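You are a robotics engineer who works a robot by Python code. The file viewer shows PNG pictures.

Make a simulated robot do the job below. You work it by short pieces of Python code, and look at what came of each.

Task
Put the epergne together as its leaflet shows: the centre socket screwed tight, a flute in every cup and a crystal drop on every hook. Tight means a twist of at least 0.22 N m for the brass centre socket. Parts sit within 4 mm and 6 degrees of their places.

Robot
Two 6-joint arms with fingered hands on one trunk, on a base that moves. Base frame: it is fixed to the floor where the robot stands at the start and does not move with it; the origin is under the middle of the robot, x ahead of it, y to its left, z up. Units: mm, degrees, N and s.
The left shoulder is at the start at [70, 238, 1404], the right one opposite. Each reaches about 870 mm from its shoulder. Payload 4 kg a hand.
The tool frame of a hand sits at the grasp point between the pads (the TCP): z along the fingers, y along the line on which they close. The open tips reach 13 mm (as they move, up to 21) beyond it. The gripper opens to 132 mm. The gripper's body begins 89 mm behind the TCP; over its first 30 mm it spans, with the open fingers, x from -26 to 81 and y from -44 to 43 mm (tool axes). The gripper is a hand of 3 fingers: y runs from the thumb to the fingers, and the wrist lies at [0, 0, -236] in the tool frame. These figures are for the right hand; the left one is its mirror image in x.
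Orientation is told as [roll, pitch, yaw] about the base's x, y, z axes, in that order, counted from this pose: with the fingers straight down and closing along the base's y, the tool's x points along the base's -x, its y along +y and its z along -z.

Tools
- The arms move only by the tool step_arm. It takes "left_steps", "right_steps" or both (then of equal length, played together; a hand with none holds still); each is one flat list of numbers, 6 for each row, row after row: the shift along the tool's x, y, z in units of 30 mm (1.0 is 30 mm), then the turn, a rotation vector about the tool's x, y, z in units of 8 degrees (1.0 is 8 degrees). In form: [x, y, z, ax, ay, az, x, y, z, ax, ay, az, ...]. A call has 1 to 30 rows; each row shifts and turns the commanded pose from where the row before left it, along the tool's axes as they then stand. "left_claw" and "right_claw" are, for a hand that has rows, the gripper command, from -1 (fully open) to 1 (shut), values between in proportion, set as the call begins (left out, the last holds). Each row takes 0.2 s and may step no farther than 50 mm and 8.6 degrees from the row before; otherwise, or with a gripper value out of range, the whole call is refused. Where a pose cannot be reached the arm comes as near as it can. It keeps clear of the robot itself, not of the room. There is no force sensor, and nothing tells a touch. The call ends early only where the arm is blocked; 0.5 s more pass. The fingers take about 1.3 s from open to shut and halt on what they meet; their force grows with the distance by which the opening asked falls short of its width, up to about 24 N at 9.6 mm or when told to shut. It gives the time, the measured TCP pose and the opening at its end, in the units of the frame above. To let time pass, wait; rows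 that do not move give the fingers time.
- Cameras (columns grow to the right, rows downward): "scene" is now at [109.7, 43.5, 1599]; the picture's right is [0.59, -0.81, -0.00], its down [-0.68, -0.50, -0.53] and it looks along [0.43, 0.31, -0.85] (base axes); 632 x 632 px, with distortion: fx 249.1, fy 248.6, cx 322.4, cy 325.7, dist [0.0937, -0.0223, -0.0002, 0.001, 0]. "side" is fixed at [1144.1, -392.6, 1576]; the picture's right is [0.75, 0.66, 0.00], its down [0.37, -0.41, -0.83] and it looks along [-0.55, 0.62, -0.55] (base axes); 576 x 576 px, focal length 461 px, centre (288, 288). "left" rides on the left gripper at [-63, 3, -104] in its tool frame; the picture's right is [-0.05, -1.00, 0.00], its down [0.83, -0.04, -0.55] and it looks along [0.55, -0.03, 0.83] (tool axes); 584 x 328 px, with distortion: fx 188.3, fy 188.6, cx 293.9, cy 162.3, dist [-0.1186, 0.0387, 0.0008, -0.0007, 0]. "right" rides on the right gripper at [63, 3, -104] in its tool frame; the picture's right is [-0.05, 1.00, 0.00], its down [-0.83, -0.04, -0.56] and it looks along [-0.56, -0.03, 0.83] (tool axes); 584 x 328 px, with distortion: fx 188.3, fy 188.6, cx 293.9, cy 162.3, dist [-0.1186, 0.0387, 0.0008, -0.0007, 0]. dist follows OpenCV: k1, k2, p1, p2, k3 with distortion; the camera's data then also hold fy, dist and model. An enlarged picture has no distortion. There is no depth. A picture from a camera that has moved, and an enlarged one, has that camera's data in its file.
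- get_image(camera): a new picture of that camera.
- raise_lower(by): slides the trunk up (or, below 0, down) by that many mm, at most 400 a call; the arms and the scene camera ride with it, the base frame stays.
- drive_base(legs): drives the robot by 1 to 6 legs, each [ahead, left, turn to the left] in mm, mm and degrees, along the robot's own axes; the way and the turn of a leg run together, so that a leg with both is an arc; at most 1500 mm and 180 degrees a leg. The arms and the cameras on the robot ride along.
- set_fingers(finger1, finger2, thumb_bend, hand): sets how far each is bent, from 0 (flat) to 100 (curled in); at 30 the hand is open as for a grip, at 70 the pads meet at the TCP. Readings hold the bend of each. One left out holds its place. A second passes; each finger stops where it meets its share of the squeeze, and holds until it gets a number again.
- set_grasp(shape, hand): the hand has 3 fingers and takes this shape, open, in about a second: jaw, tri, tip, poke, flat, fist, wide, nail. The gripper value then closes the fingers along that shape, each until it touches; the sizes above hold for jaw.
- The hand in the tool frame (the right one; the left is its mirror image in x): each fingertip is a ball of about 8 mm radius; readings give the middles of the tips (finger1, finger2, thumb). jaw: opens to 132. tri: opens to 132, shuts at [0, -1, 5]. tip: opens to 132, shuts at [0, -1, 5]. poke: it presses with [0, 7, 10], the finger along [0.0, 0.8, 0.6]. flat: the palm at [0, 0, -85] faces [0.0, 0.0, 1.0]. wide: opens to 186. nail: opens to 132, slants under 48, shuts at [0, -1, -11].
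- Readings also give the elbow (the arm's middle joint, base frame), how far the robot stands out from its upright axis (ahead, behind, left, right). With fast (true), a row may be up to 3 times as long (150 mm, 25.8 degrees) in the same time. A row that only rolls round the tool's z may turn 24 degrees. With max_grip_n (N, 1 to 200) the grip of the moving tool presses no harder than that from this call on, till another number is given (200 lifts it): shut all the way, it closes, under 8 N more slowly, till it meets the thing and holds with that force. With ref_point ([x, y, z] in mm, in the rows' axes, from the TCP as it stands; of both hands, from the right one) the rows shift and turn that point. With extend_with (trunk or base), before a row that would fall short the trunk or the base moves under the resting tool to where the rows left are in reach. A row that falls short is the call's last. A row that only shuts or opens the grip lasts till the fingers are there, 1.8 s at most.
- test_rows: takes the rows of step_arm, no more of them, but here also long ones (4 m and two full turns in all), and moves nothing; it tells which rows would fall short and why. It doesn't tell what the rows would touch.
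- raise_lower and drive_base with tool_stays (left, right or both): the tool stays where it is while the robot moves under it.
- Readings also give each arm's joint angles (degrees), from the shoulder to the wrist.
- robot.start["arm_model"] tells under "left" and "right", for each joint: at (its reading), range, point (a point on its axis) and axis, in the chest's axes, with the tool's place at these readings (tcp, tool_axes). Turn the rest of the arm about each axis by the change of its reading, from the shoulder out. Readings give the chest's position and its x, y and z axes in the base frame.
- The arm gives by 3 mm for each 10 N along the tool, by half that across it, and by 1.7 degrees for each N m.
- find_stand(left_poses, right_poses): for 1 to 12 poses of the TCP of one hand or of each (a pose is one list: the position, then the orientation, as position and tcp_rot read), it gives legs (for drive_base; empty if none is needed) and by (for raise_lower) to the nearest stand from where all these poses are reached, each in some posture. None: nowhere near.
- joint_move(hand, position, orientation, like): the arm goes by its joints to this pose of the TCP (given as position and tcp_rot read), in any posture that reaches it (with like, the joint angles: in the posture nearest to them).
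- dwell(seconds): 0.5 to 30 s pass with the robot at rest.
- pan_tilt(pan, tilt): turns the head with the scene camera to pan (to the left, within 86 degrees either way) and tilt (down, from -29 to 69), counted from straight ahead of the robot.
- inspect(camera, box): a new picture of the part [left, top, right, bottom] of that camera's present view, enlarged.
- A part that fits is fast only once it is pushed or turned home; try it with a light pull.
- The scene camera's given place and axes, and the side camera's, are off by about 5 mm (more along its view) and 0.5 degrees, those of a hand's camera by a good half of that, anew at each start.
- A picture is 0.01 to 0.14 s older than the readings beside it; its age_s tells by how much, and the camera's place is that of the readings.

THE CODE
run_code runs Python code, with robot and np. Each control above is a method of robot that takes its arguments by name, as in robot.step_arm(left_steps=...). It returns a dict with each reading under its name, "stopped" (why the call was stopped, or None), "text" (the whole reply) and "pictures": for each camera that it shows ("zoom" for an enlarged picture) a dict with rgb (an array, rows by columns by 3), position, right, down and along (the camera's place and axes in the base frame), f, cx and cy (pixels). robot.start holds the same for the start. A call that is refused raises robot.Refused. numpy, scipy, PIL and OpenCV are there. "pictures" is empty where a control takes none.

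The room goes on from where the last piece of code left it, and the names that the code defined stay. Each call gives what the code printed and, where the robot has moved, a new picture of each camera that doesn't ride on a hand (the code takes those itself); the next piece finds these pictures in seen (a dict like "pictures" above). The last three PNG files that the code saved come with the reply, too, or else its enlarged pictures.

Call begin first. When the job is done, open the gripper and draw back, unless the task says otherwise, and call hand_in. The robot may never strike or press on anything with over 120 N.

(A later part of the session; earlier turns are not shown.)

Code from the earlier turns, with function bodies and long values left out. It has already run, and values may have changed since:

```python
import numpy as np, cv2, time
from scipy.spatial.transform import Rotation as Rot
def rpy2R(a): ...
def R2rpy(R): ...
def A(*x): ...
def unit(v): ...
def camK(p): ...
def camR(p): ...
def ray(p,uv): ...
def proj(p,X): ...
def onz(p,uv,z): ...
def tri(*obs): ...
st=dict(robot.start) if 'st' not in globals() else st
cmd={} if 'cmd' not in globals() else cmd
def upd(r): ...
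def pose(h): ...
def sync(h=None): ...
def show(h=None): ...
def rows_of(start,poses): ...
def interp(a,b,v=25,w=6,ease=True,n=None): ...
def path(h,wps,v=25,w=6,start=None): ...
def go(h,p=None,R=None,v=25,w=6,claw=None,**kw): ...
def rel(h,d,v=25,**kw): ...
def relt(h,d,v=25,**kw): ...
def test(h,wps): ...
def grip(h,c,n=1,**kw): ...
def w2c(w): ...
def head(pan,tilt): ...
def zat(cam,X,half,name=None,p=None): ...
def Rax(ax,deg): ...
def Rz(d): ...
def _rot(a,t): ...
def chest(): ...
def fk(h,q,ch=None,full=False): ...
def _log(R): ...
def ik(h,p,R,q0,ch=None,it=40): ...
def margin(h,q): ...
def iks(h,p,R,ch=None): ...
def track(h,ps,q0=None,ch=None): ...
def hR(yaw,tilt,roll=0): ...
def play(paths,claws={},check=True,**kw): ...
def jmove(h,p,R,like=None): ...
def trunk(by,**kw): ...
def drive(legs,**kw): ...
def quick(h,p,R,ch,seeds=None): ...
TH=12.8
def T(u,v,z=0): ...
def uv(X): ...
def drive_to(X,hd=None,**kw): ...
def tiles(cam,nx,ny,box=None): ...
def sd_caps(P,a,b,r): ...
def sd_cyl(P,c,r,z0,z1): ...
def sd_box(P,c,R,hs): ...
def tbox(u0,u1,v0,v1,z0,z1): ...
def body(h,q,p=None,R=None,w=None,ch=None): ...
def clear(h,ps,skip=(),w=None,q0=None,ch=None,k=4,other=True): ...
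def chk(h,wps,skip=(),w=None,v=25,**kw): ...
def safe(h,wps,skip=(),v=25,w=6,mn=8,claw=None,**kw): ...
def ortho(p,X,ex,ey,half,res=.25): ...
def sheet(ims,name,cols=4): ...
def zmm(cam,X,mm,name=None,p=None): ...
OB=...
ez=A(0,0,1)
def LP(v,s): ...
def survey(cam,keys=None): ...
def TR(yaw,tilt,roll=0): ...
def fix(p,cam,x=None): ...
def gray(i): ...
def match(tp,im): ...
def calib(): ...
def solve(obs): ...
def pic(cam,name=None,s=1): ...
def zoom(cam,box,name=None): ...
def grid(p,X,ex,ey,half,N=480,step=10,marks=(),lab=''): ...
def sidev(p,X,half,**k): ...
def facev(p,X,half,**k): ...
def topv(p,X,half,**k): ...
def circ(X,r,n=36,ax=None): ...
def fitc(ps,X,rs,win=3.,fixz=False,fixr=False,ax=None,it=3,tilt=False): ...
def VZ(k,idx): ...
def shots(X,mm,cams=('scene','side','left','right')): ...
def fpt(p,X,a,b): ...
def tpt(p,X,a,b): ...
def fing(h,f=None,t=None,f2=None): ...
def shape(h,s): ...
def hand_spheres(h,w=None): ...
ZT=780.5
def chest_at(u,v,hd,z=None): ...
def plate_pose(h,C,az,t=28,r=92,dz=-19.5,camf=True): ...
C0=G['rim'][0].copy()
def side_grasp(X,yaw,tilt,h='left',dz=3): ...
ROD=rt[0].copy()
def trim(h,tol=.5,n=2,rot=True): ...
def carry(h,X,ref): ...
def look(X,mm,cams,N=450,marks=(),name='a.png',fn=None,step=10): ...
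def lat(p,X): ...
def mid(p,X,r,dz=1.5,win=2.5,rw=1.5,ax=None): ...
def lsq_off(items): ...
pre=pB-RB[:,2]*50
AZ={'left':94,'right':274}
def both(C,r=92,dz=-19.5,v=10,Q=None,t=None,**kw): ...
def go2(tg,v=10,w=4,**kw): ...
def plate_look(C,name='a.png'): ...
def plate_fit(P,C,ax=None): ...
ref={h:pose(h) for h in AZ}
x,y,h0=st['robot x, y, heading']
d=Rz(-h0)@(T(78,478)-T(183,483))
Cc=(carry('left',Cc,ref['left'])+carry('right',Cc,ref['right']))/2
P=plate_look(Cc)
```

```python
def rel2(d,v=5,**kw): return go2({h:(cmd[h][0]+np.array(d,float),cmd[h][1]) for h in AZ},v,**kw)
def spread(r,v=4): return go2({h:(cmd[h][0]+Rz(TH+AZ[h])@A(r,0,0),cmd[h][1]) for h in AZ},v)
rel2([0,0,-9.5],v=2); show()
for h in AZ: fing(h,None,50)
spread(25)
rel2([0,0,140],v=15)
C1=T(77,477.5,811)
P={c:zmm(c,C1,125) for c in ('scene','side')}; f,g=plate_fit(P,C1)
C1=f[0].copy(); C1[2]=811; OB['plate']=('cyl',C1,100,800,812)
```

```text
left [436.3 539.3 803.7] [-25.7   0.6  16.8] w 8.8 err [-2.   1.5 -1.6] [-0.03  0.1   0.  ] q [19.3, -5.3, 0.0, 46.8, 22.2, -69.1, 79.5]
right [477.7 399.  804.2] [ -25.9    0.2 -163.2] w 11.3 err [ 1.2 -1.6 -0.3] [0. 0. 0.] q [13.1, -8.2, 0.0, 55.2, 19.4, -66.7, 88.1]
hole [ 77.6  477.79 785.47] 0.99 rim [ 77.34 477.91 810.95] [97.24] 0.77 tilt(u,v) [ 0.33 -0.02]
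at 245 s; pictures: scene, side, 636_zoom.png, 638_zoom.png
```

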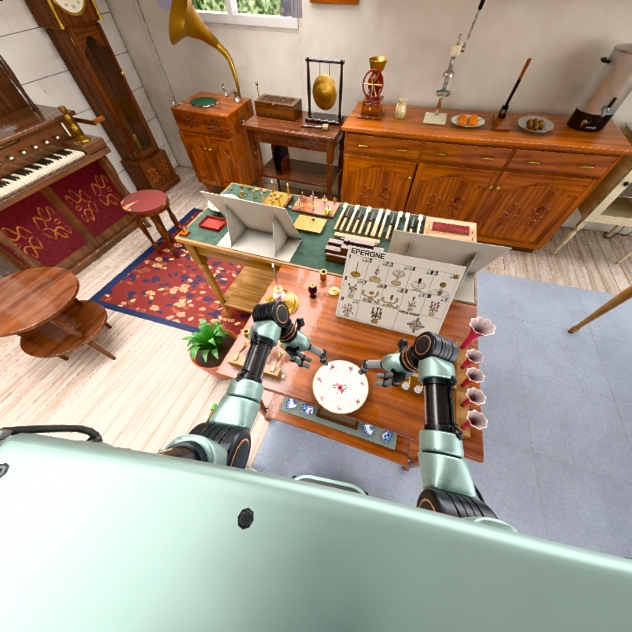

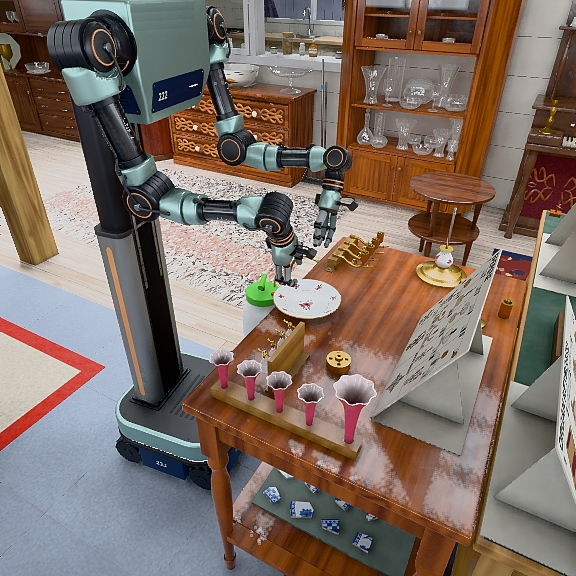

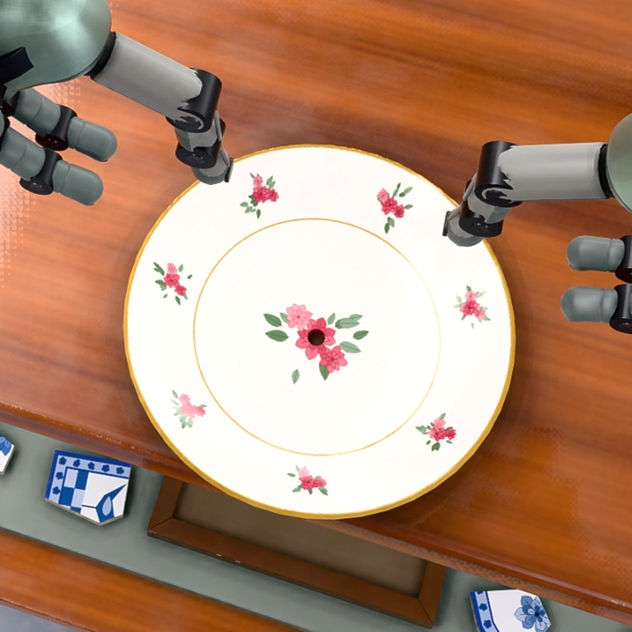

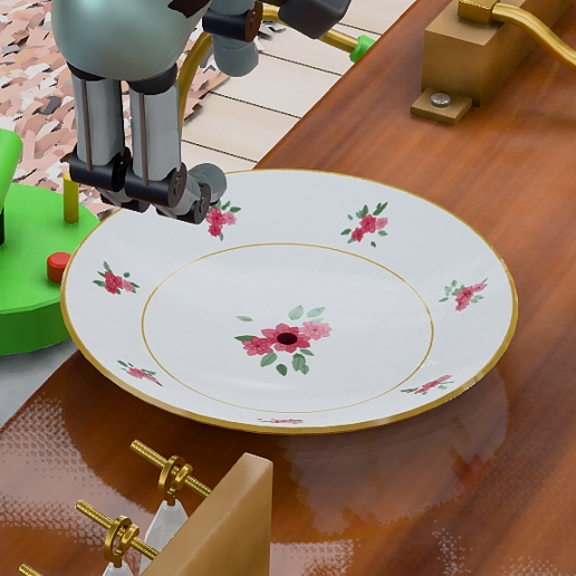

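```python
for h in AZ: shape(h,'jaw')
safe('right',[(cmd['right'][0]+ez*110,None),(T(90,230,1170),TR(45,70,180))],mn=20)
safe('left',[(cmd['left'][0]+ez*100,None),(T(90,700,1100),TR(-15,53,0))],mn=20,claw=w2c(72))
def stand(u,v,hd):
    x,y,h0=st['robot x, y, heading']; tg=T(u,v); legs=[]; dh=TH+hd-h0
    if abs(hd)<abs(h0-TH) and abs(dh)>.6: legs.append([0,0,dh]); h0+=dh; dh=0
    d=Rz(-h0)@A(tg[0]-x,tg[1]-y,0)
    if np.hypot(d[0],d[1])>3: legs.append([d[0],d[1],0])
    if abs(dh)>.6: legs.append([0,0,dh])
    if legs: drive(legs)
    print('stand',uv(A(*st['robot x, y, heading'][:2],0))[:2],st['robot x, y, heading'][2]-TH)
stand(-268,375,0); trunk(-120); show()
def vg(X,yaw): return side_grasp(A(X[0],X[1],839.5),yaw,55,dz=-1)
g0=vg(ROD,-5); pre=(g0[0]-g0[1][:,2]*70,g0[1])
WP=[vg(T(295,730),-15),vg(T(285,600),-35),vg(T(272,480),-55)]
chk('left',[pre,g0]+WP,skip=('white','foot','rod'),w=72);
```

```text
Traceback (most recent call last):
  File "code53", line 3, in <module>
    safe('right',[(cmd['right'][0]+ez*110,None),(T(90,230,1170),TR(45,70,180))],mn=20)
    ~~~~^^^^^^^^^^^^^^^^^^^^^^^^^^^^^^^^^^^^^^^^^^^^^^^^^^^^^^^^^^^^^^^^^^^^^^^^^^^^^^
RuntimeError: right path not reachable by my model (array([-38.51,  71.86,   0.  , 130.9 , -10.78,  -4.14, 153.47]), np.float64(16.0), np.float64(0.0), np.float64(51.5))
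at 247 s; pictures: scene, side
```

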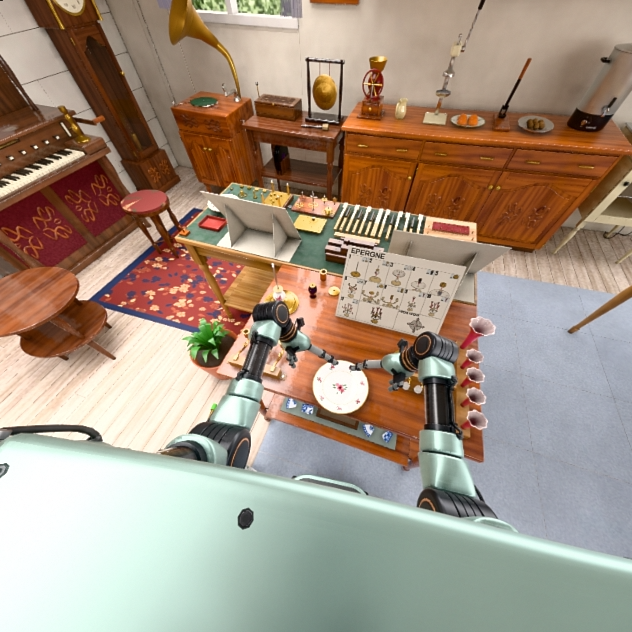

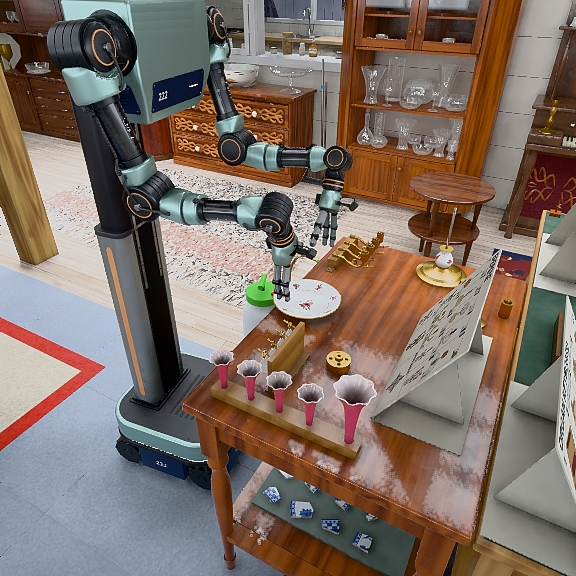

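```python
def jpath(h,q1,q0=None,v=28,w=6.5,target=None,start=None):
    q0=A(st[h+'_joint angles']) if q0 is None else np.array(q0,float); q1=np.array(q1,float)
    s0=start or cmd[h]; a=fk(h,q0); b=fk(h,q1); target=target or b
    d0=s0[0]-a[0]; d1=target[0]-b[0]; r0=_log(s0[1]@a[1].T); r1=_log(target[1]@b[1].T)
    n=3
    while True:
        ws=np.ones(n); ws[0]=ws[-1]=.5; ss=np.cumsum(ws)/ws.sum(); ps=[]
        for s in ss:
            p,R=fk(h,q0+(q1-q0)*s); ps.append((p+d0*(1-s)+d1*s,Rot.from_rotvec(r0*(1-s)+r1*s).as_matrix()@R))
        rw=rows_of(s0,ps)
        if np.linalg.norm(rw[:,:3],axis=1).max()*30<=v and np.linalg.norm(rw[:,3:],axis=1).max()*8<=w and np.abs(q1-q0).max()/n<10: return ps
        n+=1
def jgo(h,p=None,R=None,q=None,mn=15,skip=(),claw=None,dry=False,v=28,like=None):
    q0=A(st[h+'_joint angles']); tg=None
    if q is None:
        qs=[x for x in iks(h,p,R) if x[5]<0 or like is not None]
        q=min(qs,key=lambda x:np.abs(x-(q0 if like is None else A(like))).sum()); tg=(np.array(p,float),R)
    ps=jpath(h,q,target=tg,v=v); c=clear(h,ps,skip)
    if dry: print(h,np.round(q),uv(ps[-1][0]),track(h,ps)[1:],c); return ps
    if c[0][1][0]<mn: raise RuntimeError(f'clearance {c}')
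    return play({h:ps},{h:claw})
QP=[10,15,0,122,50,-50,60]
for h in AZ: print(uv(cmd[h][0])); jgo(h,q=QP,dry=True)
```

```text
[ 71.82 573.06 945.3 ]
left [ 10  15   0 122  50 -50  60] [ 193.99  636.86 1328.14] (np.float64(0.0), np.float64(6.0), np.float64(2.8)) [('other', (49, 'thtip-thtip', 0)), ('arm0cup', (100, 'ftip', 1)), ('armrack', (108, 'ftip', 0)), ('plate', (112, 'ftip', 0))]
[ 82.16 380.93 944.5 ]
right [ 10  15   0 122  50 -50  60] [ 236.95  330.48 1328.14] (np.float64(0.0), np.float64(1.8), np.float64(2.6)) [('drops', (43, 'f', 0)), ('other', (48, 'thtip-thtip', 0)), ('droprack', (53, 'ftip', 1)), ('plate', (111, 'ftip', 0))]
at 247 s; pictures: none, as the robot has not moved
```

```python
QP=[2,15,0,112,50,-50,60]
jgo('right',q=QP); jgo('left',q=QP,claw=w2c(72)); print(uv(cmd['left'][0]),uv(cmd['right'][0]))
def stand(u,v,hd):
    x,y,h0=st['robot x, y, heading']; tg=T(u,v); legs=[]; dh=TH+hd-h0
    if abs(hd)<abs(h0-TH) and abs(dh)>.6: legs.append([0,0,dh]); h0+=dh; dh=0
    d=Rz(-h0)@A(tg[0]-x,tg[1]-y,0)
    if np.hypot(d[0],d[1])>3: legs.append([d[0],d[1],0])
    if abs(dh)>.6: legs.append([0,0,dh])
    if legs: drive(legs)
    print('stand',uv(A(*st['robot x, y, heading'][:2],0))[:2],st['robot x, y, heading'][2]-TH)
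stand(-268,375,0); trunk(-120); show()
def vg(X,yaw): return side_grasp(A(X[0],X[1],839.5),yaw,55,dz=-1)
g0=vg(ROD,-5); pre=(g0[0]-g0[1][:,2]*70,g0[1])
WP=[vg(T(295,730),-15),vg(T(285,600),-35),vg(T(272,480),-55)]
chk('left',[(T(260,720,1000),None),pre,g0]+WP,skip=('white','foot','rod'),w=72);
```

```text
[ 184.11  657.58 1174.76] [ 233.03  308.07 1174.17]
None [143.0, 294.2, 12.7]
stand [-268.37  376.  ] -0.10000000000000142
left [ 684.2  600.6 1055.4] [ -7.  -70.6 -12.3] w 72.4 err [0. 0. 0.] [0. 0. 0.] q [1.0, 15.4, 0.0, 112.8, 49.9, -49.2, 60.2]
right [ 766.5  255.9 1054.9] [  -8.4   70.4 -143.2] w 131.5 err [0. 0. 0.] [0. 0. 0.] q [1.8, 15.0, 0.0, 112.0, 50.3, -49.8, 59.9]
left q [  3.   4.   0.  82.  55. -60.  18.] err 0.2 margin 13.1 jump 13.2 [('arm0cup', (27, 'palm', 28)), ('arm1cup', (35, 'palm', 28)), ('table', (38, 'ftip', 41)), ('arm2cup', (46, 'wrist', 25))]
at 258 s; pictures: scene, side
```

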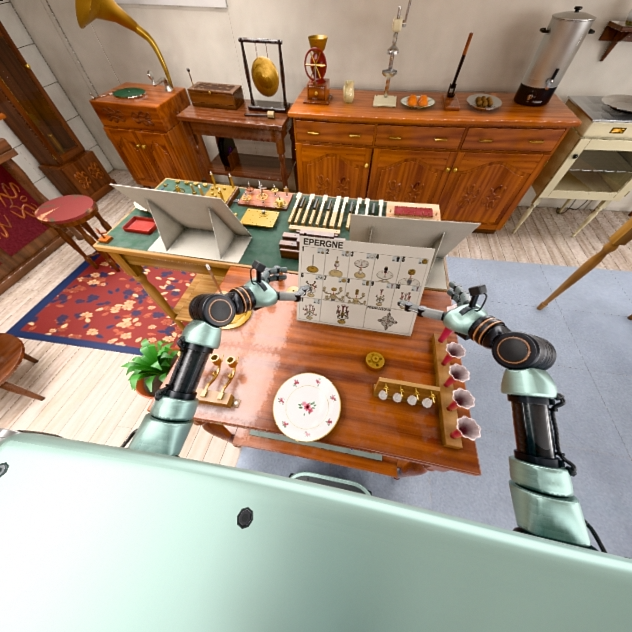

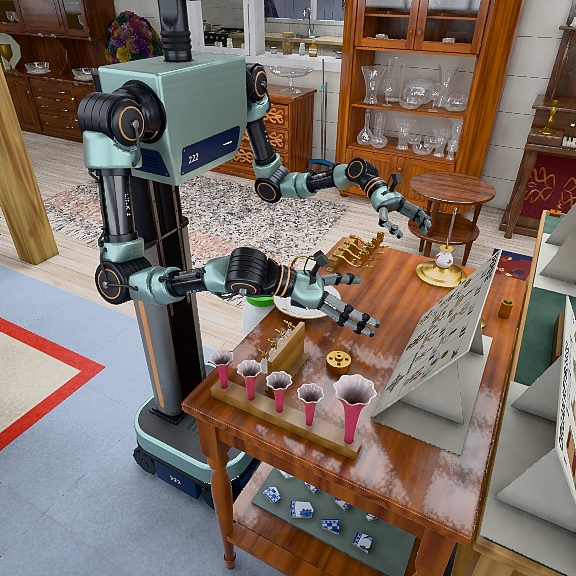

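```python
safe('left',[(T(260,720,1000),None),pre],mn=12); trim('left',n=1)
go('left',g0[0],v=12); trim('left',n=1); grip('left',1,n=1,max_grip_n=22); grip('left',1,n=3); show('left'); print(st['left_fingertips'])
dirn=unit(WP[0][0]-g0[0]); dirn[2]=0
rel('left',dirn*10,v=3); show('left'); print(st['left_fingertips'])
X=A(ROD[0],ROD[1],879.4)+dirn*10
P=look(X-ez*40,100,('scene','side','left'),marks=[circ(X,21),circ(A(X[0],X[1],ZT+5),85,72)],N=600,step=20)
for c in ('scene','side'):
    p=zmm(c,ROD+dirn*10,40); print(c,mid(p,ROD+dirn*10-ez*25,4,4,win=12,rw=.6),lat(p,ROD)@dirn)
```

```text
left [676.4 894.1 839.7] [  0.4 -55.3   7.1] w 43.6 err [ 0.93 -0.73  0.77] [ 0.27 -0.27 -0.37] q [15.7, 28.0, 0.0, 55.6, 68.2, -27.3, 40.4]
[[-12.7, 25.8, 5.1], [12.2, 27.7, 4.9], [0.6, -32.9, 3.9]]
left [676.  890.8 839.7] [  1.  -55.6   6.7] w 41.7 err [4.74 5.04 0.77] [ 0.64 -0.52 -0.28] q [14.2, 27.9, 0.0, 58.2, 65.6, -26.7, 43.3]
[[-11.3, 27.5, 4.8], [12.4, 30.1, 5.8], [0.4, -30.3, 4.1]]
Traceback (most recent call last):
  File "code56", line 7, in <module>
    P=look(X-ez*40,100,('scene','side','left'),marks=[circ(X,21),circ(A(X[0],X[1],ZT+5),85,72)],N=600,step=20)
  File "code35", line 6, in look
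    P={c:zmm(c,X,mm*1.1) for c in cams}; P={c:p for c,p in P.items() if p is not None}
         ~~~^^^^^^^^^^^^
Refused: -52 is not a number from 0 to 584
at 270 s; pictures: scene, side, 656_zoom.png, 658_zoom.png
```

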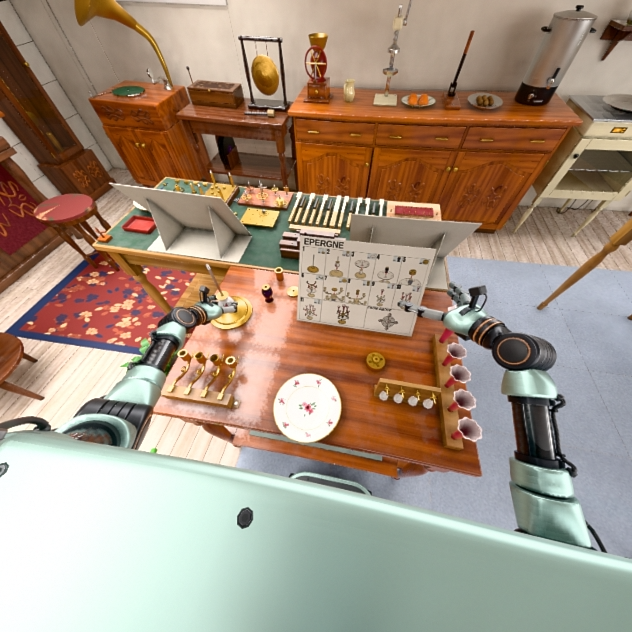

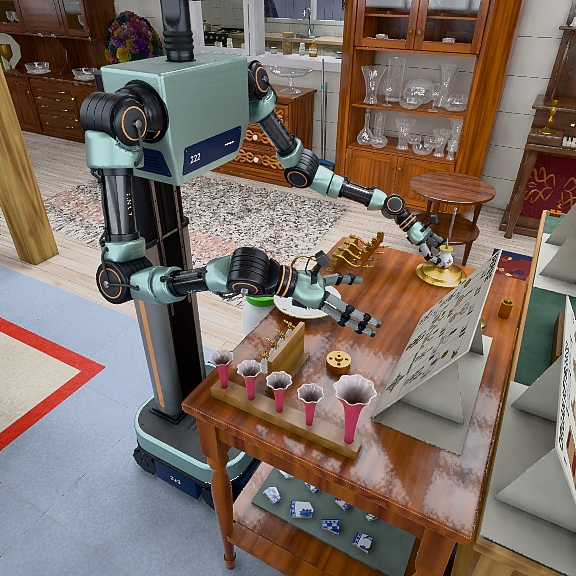

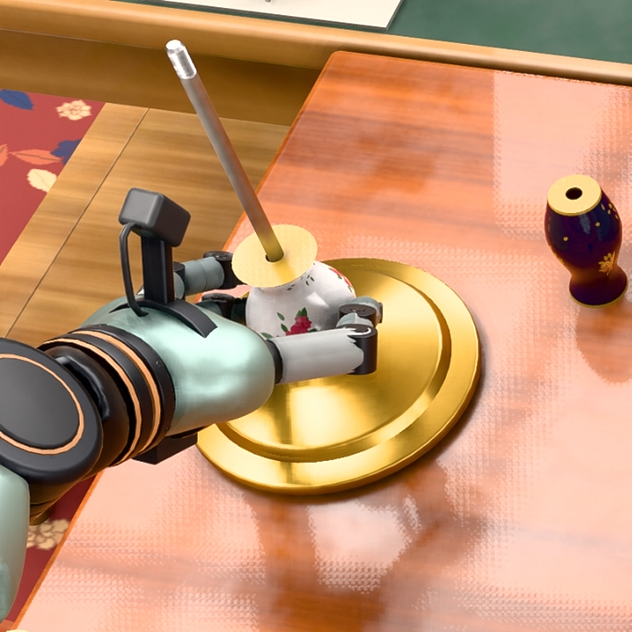

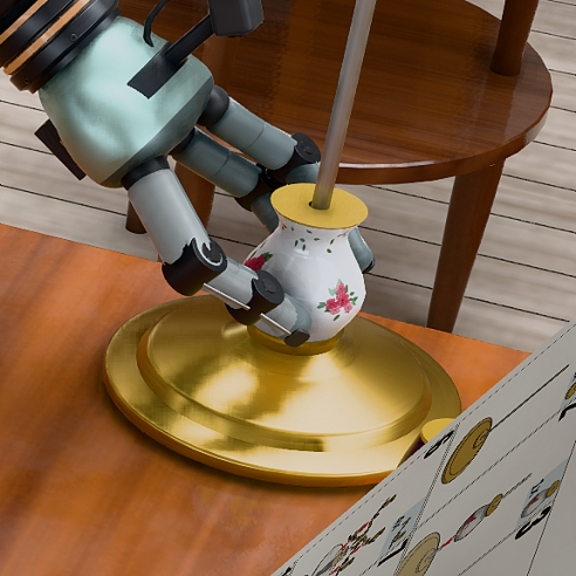

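```python
def zat(cam,X,half,name=None,p=None):
    p=p or pic(cam); u,v=proj(p,X); H,W=p['rgb'].shape[:2]
    hw=min(half,W/2); hh=hw*H/W
    u=min(max(u,hw),W-hw); v=min(max(v,hh),H-hh)
    return zoom(cam,[u-hw,v-hh,u+hw,v+hh],name)
for c in ('scene','side'):
    p=zmm(c,ROD-ez*60,110); print(c,mid(p,ROD-ez*25,4,4,win=10,rw=.6),mid(p,ROD-ez*105,4,4,win=10,rw=.6),lat(p,ROD)@dirn)
r=upd(robot.dwell(seconds=1)); show('left'); print(r['text'])
```

```text
scene (np.float64(0.2), np.float64(4.0), 127, 71) (np.float64(0.0), np.float64(3.9), 131, 176) 0.19830415897613785
side (np.float64(-0.45), np.float64(4.05), 148, 155) (np.float64(-0.55), np.float64(4.05), 54, 63) -0.7065391349962885
left [675.9 890.8 839.7] [  1.1 -55.6   6.6] w 41.7 err [4.64 5.04 0.77] [ 0.7  -0.52 -0.3 ] q [14.2, 28.0, 0.0, 58.2, 65.7, -26.7, 43.2]
clock: 270.8
left_position: [675.9, 890.8, 839.7]
left_tcp_rot: [1.1, -55.6, 6.6]
left_width: 41.7
left_shape: jaw
left_bend: [58.0, 57.0, 57.0]
left_fingertips: [[-11.3, 27.5, 4.8], [12.4, 30.1, 5.8], [0.4, -30.3, 4.1]]
left_joint angles: [14.2, 28.0, 0.0, 58.2, 65.7, -26.7, 43.2]
left_elbow: [223.4, 710.9, 1079.9]
right_position: [766.6, 257.3, 1053.7]
right_tcp_rot: [-8.2, 70.3, -142.9]
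right_width: 131.5
right_shape: jaw
right_bend: [30.0, 30.0, 30.0]
right_fingertips: [[11.4, 73.7, 5.1], [-12.5, 74.3, 5.0], [-0.5, -74.9, 4.1]]
right_joint angles: [1.5, 15.1, 0.0, 112.3, 50.3, -49.6, 60.0]
right_elbow: [318.4, 6.8, 1038.0]
trunk travel left (down, up): [-790.0, 150.0]
robot x, y, heading: [142.8, 294.2, 12.7]
stands out: [681.0, 248.0, 535.0, 379.0]
chest position: [148.2, 297.9, 1346.4]
chest axes: [[0.9749, 0.2227, -0.0046], [-0.2227, 0.9749, -0.0022], [0.004, 0.0032, 1.0]]
head pan, tilt: [9.9, 54.9]
at 271 s; pictures: scene, side, 662_zoom.png, 664_zoom.png
```

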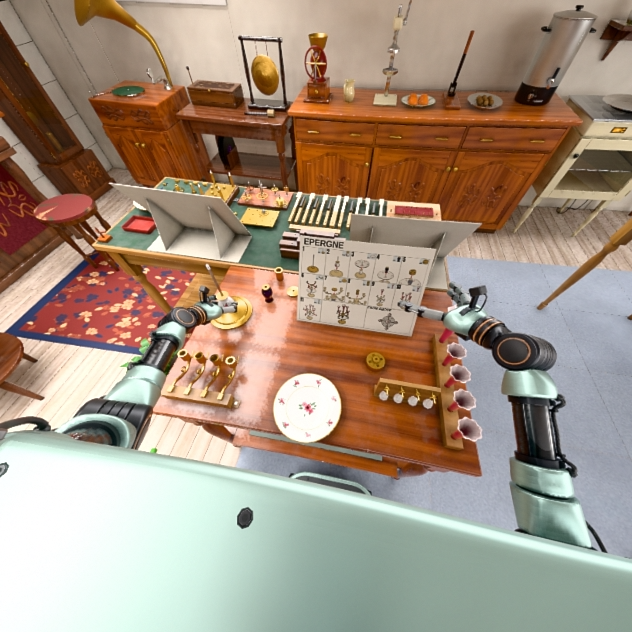

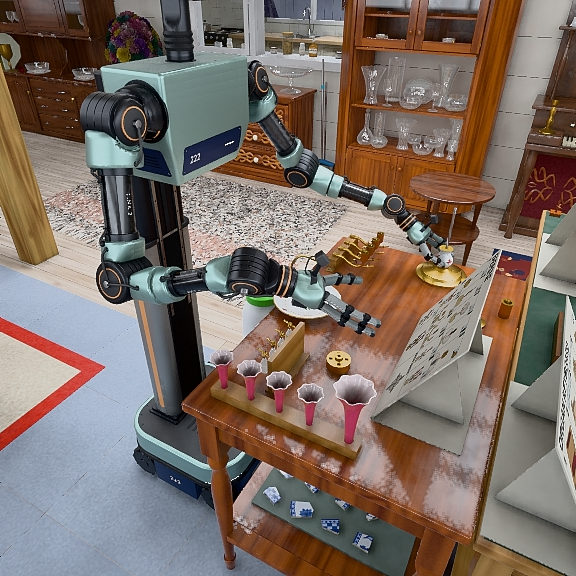

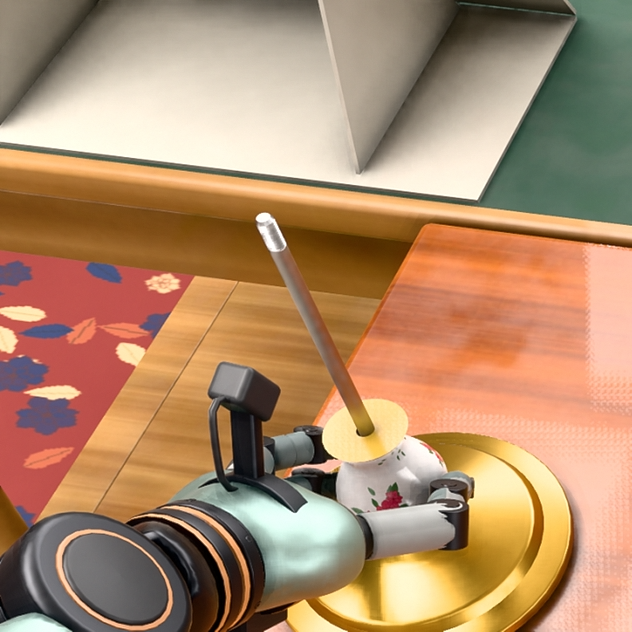

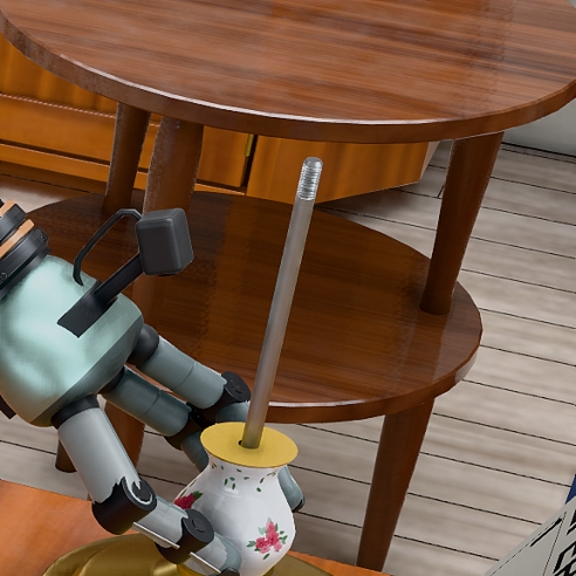

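```python
rel('left',-dirn*10,v=3); grip('left',w2c(72),n=4); relt('left',[0,0,-50],v=12)
pT,RT=side_grasp(A(ROD[0],ROD[1],985),-5,75,dz=4)
safe('left',[(pT-RT[:,2]*50,RT)],mn=5,skip=('foot',),claw=w2c(30)); trim('left',n=1)
go('left',pT,v=10); trim('left',n=1); grip('left',1,n=1,max_grip_n=22); grip('left',1,n=3); show('left'); print(st['left_fingertips'])
def rodoff():
    o=[]
    for c in ('scene','side'):
        p=zmm(c,ROD-ez*60,110); o.append((c,mid(p,ROD-ez*8,4,3,win=8,rw=.6)[0],mid(p,ROD-ez*105,4,4,win=8,rw=.6)[0]))
    return o
print(rodoff())
side=-RT[:,1]
for k in range(3):
    rel('left',side*3,v=2); show('left'); print(st['left_fingertips'],st['chest axes'][2],rodoff())
```

```text
left [672.5 893.6 985.9] [  0.4 -74.9   7.3] w 2.5 err [ 1.67 -0.6  -0.14] [ 0.09  0.11 -0.11] q [2.6, 38.6, 0.0, 80.8, 83.9, -14.9, 42.8]
[[-12.3, 5.1, 5.0], [12.4, 8.2, 4.5], [-0.2, -10.6, 4.3]]
[('scene', np.float64(0.2), np.float64(0.1)), ('side', np.float64(-1.05), np.float64(-0.6))]
left [674.  892.4 986.1] [  0.9 -74.8   6.9] w 1.7 err [2.76 1.18 0.06] [ 0.21  0.23 -0.03] q [2.6, 38.3, 0.0, 81.3, 81.5, -14.8, 44.8]
[[-12.3, 5.1, 5.0], [11.9, 8.8, 5.0], [-0.4, -9.3, 3.0]] [0.0024, 0.0018, 1.0] [('scene', np.float64(0.2), np.float64(0.05)), ('side', np.float64(-1.1), np.float64(-0.6))]
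left [672.7 892.3 987.1] [  1.2 -75.    6.7] w 1.9 err [1.05 4.05 1.06] [0.31 0.04 0.06] q [2.4, 38.2, 0.0, 81.7, 79.8, -14.7, 46.3]
[[-12.3, 5.1, 5.0], [11.2, 9.5, 4.9], [0.2, -8.1, 3.1]] [0.0025, 0.0026, 1.0] [('scene', np.float64(0.35), np.float64(0.2)), ('side', np.float64(-1.1), np.float64(-0.65))]
left [675.2 890.1 987.1] [  1.2 -75.1   6.7] w 1.8 err [3.14 4.82 1.06] [ 0.32 -0.06  0.06] q [2.3, 38.0, 0.0, 82.1, 78.8, -14.6, 47.2]
[[-12.3, 5.1, 5.0], [11.2, 9.5, 4.9], [0.2, -7.3, 2.5]] [0.0026, 0.0029, 1.0] [('scene', np.float64(0.5), np.float64(0.25)), ('side', np.float64(-2.1), np.float64(-1.25))]
at 286 s; pictures: scene, side, 689_zoom.png, 692_zoom.png, 694_zoom.png
```

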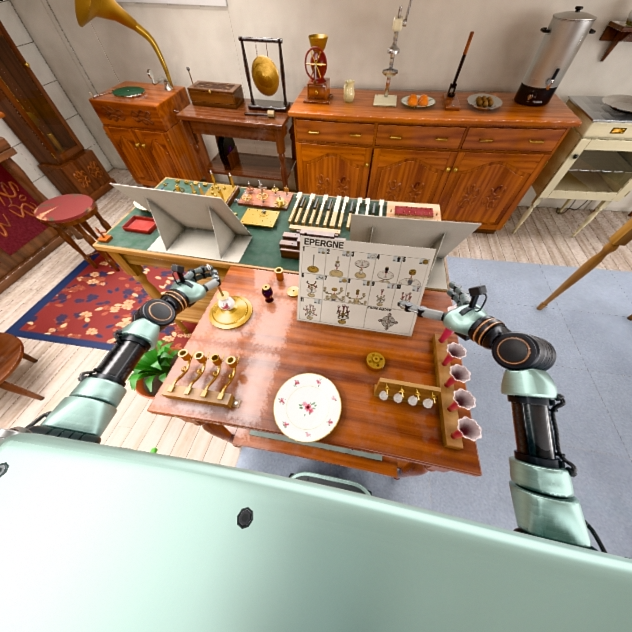

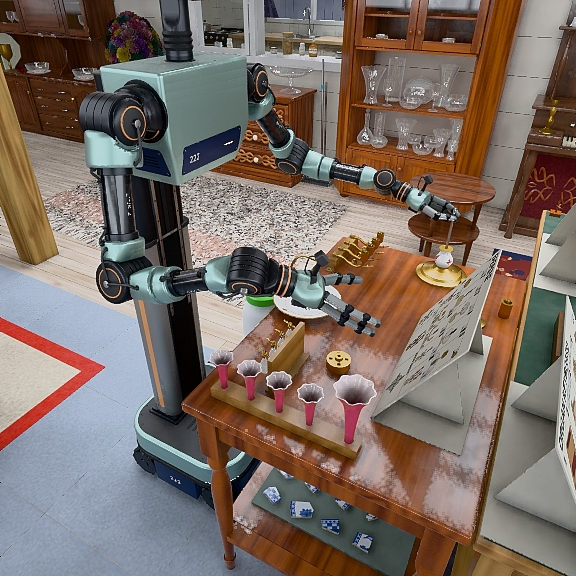

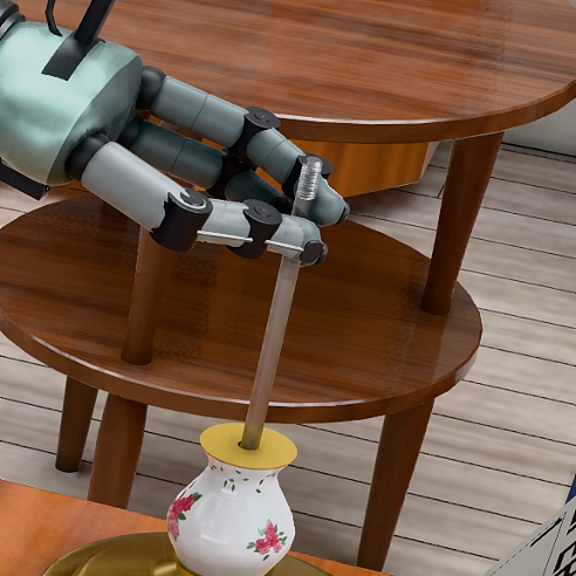

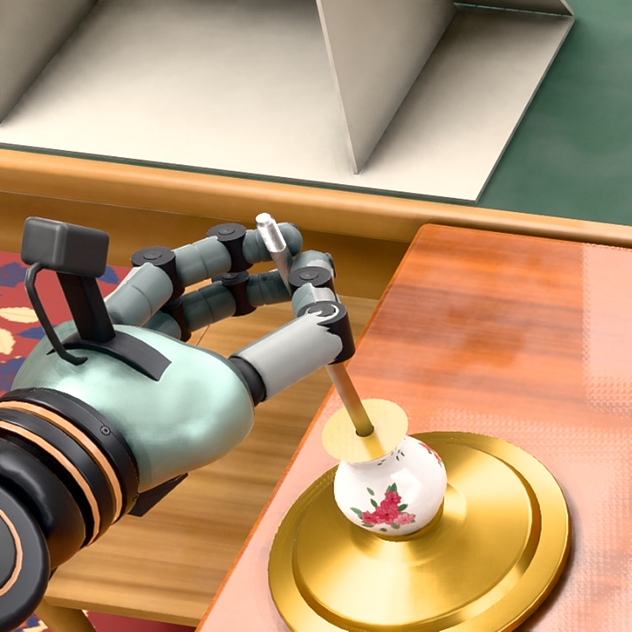

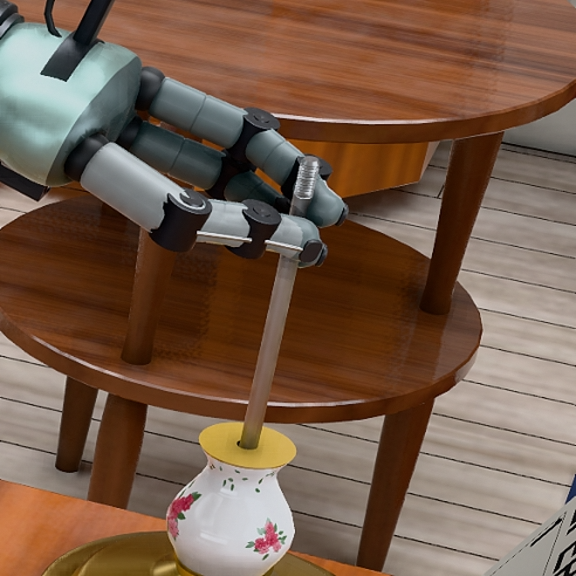

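```python
rel('left',-side*9,v=2); grip('left',w2c(50),n=4); relt('left',[0,0,-55],v=12); print(rodoff())
def vg(X,yaw,dz=-14): return side_grasp(A(X[0],X[1],838),yaw,60,dz=dz)
g0=vg(ROD,20); pre=(g0[0]-g0[1][:,2]*85,g0[1])
WP=[vg(T(295,735),20),vg(T(288,640),10)]
chk('left',[pre,g0],skip=('white','foot'),w=76)
chk('left',[pre,g0]+WP,skip=('white','foot','rod'),w=45);
```

```text
[('scene', np.float64(0.3), np.float64(0.2)), ('side', np.float64(-0.45), np.float64(-0.6))]
left q [ 16.  19.   0.  57. -11. -17. 123.] err 0.2 margin 28.0 jump 27.7 [('rod', (24, 'cam', 11)), ('table', (30, 'ftip', 11)), ('arm1cup', (41, 'wrist', 11)), ('arm0cup', (49, 'wrist', 11))]
left q [ -7.  -1.   0.  89. -23. -24. 115.] err 0.2 margin 8.5 jump 27.7 [('arm0cup', (18, 'palm', 18)), ('table', (30, 'ftip', 23)), ('arm1cup', (39, 'palm', 16)), ('arm0h', (40, 'f', 19))]
at 291 s; pictures: scene, side, 700_zoom.png, 702_zoom.png
```

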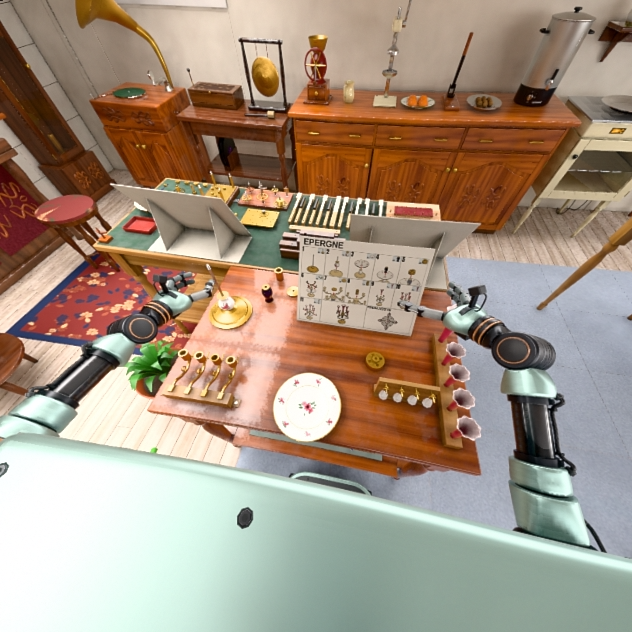

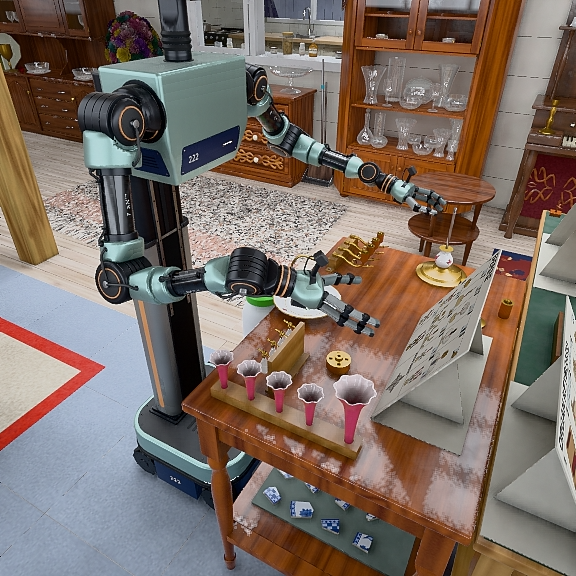

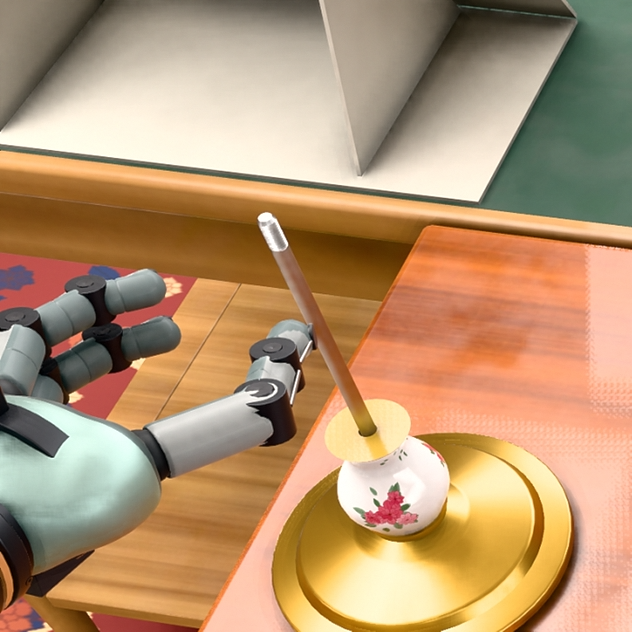

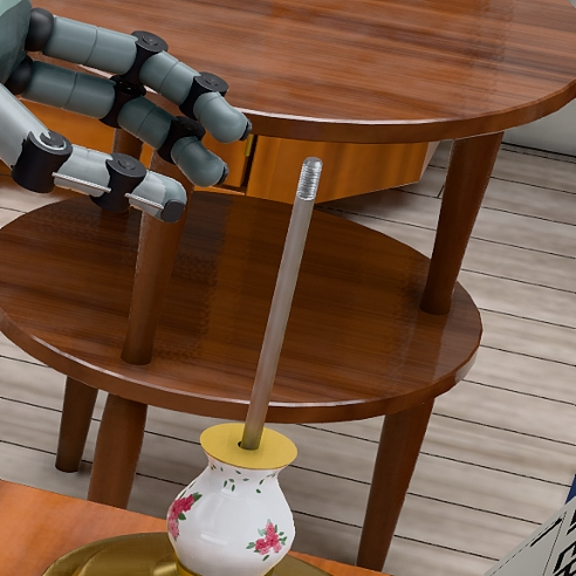

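```python
def vg(X,yaw,dz=-13): return side_grasp(A(X[0],X[1],844),yaw,60,dz=dz)
g0=vg(ROD,20); pre=(g0[0]-g0[1][:,2]*85,g0[1])
WP=[vg(T(295,735),20),vg(T(288,640),10)]
jgo('left',*pre,mn=8,claw=w2c(78)); trim('left',n=1)
go('left',g0[0],v=12); trim('left',n=1); grip('left',1,n=1,max_grip_n=200); grip('left',1,n=3); show('left'); print(st['left_fingertips'])
def rodpos(X,win=12):
    it=[[],[]]
    for c in ('scene','side'):
        p=zmm(c,A(X[0],X[1],960),110)
        for k,z in enumerate((1005,915)):
            Y=A(X[0],X[1],z); it[k].append((lat(p,Y),mid(p,Y,4,3,win=win,rw=.5)[0]))
    return [A(X[0],X[1],z)+lsq_off(i)[0] for i,z in zip(it,(1005,915))]
dirn=unit(WP[0][0]-g0[0]); Xr=ROD.copy()
for k in range(4):
    rel('left',dirn*(8 if k==0 else 5),v=3); a,b=rodpos(Xr); Xr=b; show('left'); print(st['left_fingertips'],st['chest axes'][2],(a-ROD)[:2],(b-ROD)[:2])
    if np.linalg.norm((a-b)[:2])>3: break
```

```text
left [686.5 902.2 836.4] [  0.1 -60.2  32.2] w 34.4 err [ 2.37  1.38 -1.1 ] [ 0.15 -0.14 -0.51] q [14.7, 19.0, 0.0, 59.6, -9.6, -18.0, 122.2]
[[-11.4, 17.4, 4.3], [11.1, 23.0, 6.1], [-0.2, -27.6, 3.3]]
left [685.5 898.8 836.8] [  0.5 -60.4  31.8] w 33.6 err [ 4.91  5.16 -0.7 ] [ 0.42 -0.21 -0.57] q [14.1, 18.8, 0.0, 60.7, -10.8, -18.2, 123.1]
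[[-11.9, 19.2, 5.4], [12.3, 23.5, 5.2], [-0.2, -27.6, 3.3]] [0.0043, 0.0027, 1.0] [-0.19 -0.94] [-0.3  -0.92]
left [684.3 896.4 837.1] [  0.7 -60.4  31.5] w 32.9 err [ 5.91  7.24 -0.4 ] [ 0.51 -0.15 -0.69] q [13.3, 18.7, 0.0, 61.9, -11.5, -18.7, 123.6]
[[-11.9, 19.2, 5.4], [12.3, 23.5, 5.2], [-0.2, -25.7, 2.4]] [0.0042, 0.003, 1.0] [-3.16 -4.04] [-3.3  -4.07]
left [681.7 893.1 836.8] [  0.9 -60.4  31.5] w 32.6 err [ 5.52  8.43 -0.7 ] [ 0.59 -0.1  -0.52] q [12.6, 18.5, 0.0, 63.0, -12.1, -19.1, 124.2]
[[-12.1, 20.4, 5.4], [11.9, 24.0, 5.7], [-0.2, -24.6, 2.6]] [0.0039, 0.0028, 1.0] [-5.85 -7.28] [-6.02 -7.26]
left [678.9 887.3 836.6] [  0.9 -60.4  31.5] w 33.1 err [ 4.93  7.12 -0.9 ] [ 0.59 -0.1  -0.52] q [11.6, 18.2, 0.0, 64.4, -12.9, -19.7, 125.0]
[[-11.5, 19.1, 5.1], [11.9, 24.0, 5.7], [-0.2, -24.6, 2.6]] [0.0038, 0.0028, 1.0] [ -8.72 -11.61] [ -8.9  -11.43]
at 302 s; pictures: scene, side, 724_zoom.png, 727_zoom.png, 729_zoom.png
```

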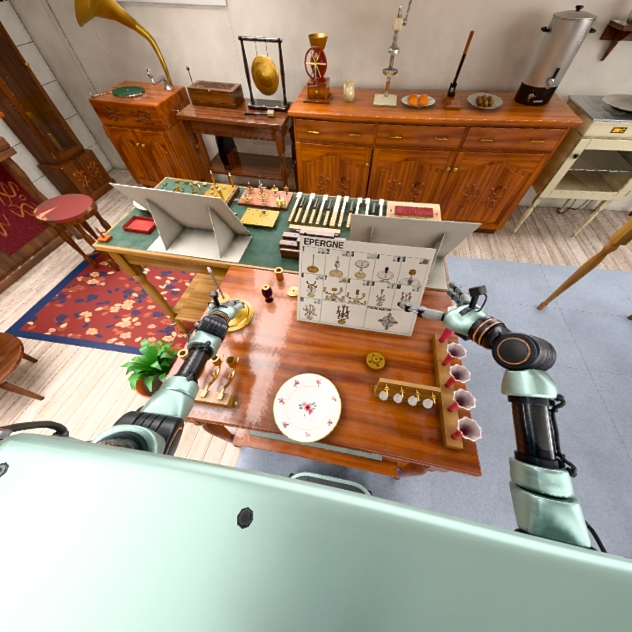

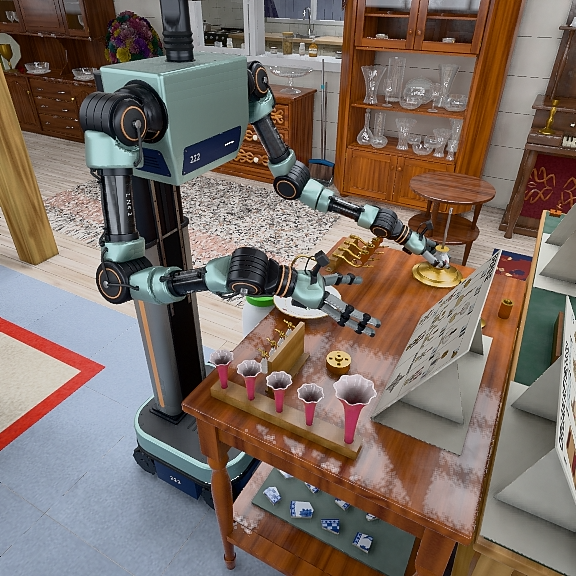

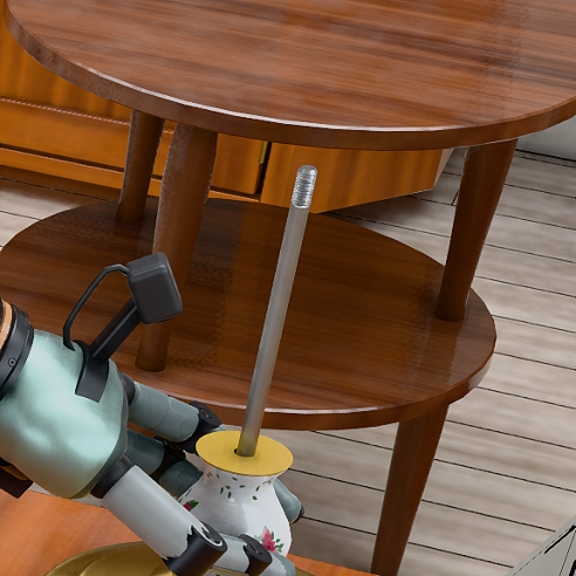

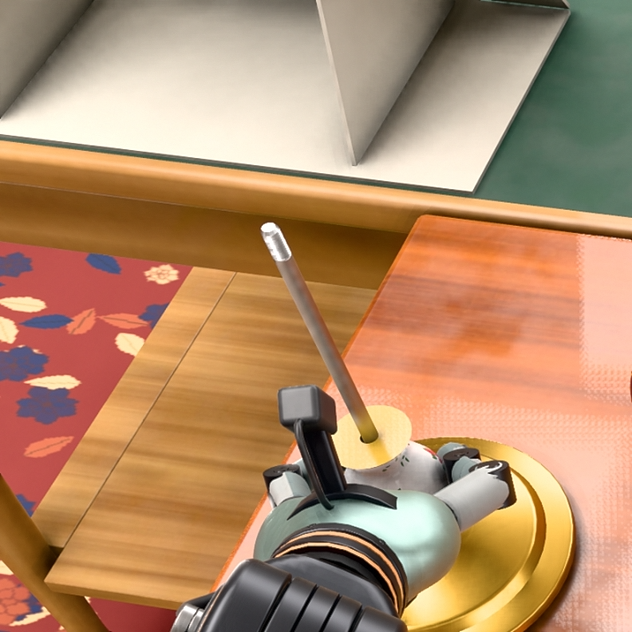

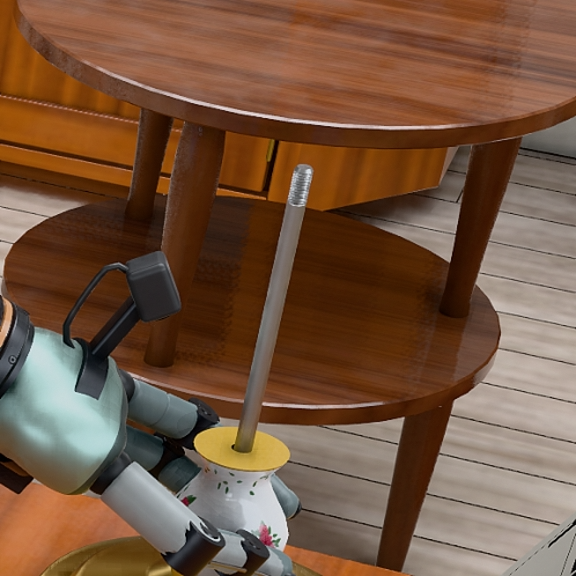

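```python
for X,yaw in [(T(295,735),20),(T(286,640),8)]:
    safe('left',[vg(X,yaw)],skip=('white','foot','rod'),v=9,w=3,mn=8)
    a,b=rodpos(X,win=16); show('left'); print(st['left_fingertips'],uv(a),uv(b))
    if np.linalg.norm((a-b)[:2])>3: break
chk('left',[vg(T(278,560),-8),vg(T(272,474),-24)],skip=('white','foot','rod'))
P=look(A(b[0],b[1],850),100,('scene','side','left'),N=600,step=20)
```

```text
left [625.5 783.1 837. ] [  1.3 -60.4  31. ] w 32.6 err [ 3.21  7.91 -0.5 ] [ 0.76  0.   -0.67] q [-4.6, 9.3, 0.0, 86.6, -28.1, -27.8, 132.9]
[[-12.2, 20.4, 5.0], [12.3, 25.4, 5.6], [0.5, -23.4, 2.1]] [ 293.73  744.76 1005.  ] [293.78 744.04 915.  ]
left [634.5 685.4 835.8] [  0.7 -60.1  19.2] w 22.0 err [-1.13  6.94 -1.7 ] [ 0.36  0.03 -0.99] q [-8.5, 1.1, 0.0, 91.0, -15.2, -23.2, 108.1]
[[-11.8, 5.6, 0.9], [12.3, 21.1, 3.9], [0.3, -11.1, -1.5]] [ 274.61  632.5  1005.  ] [271.09 647.15 915.  ]
left q [ -8. -10.   0.  90.  32. -31.  39.] err 8.3 margin 0.0 jump 10.4 [('table', (36, 'ftip', 0)), ('plate', (54, 'palm', 9)), ('arm0cup', (66, 'palm', 0)), ('arm0h', (74, 'f', 0))]
at 309 s; pictures: scene, side, a.png
```

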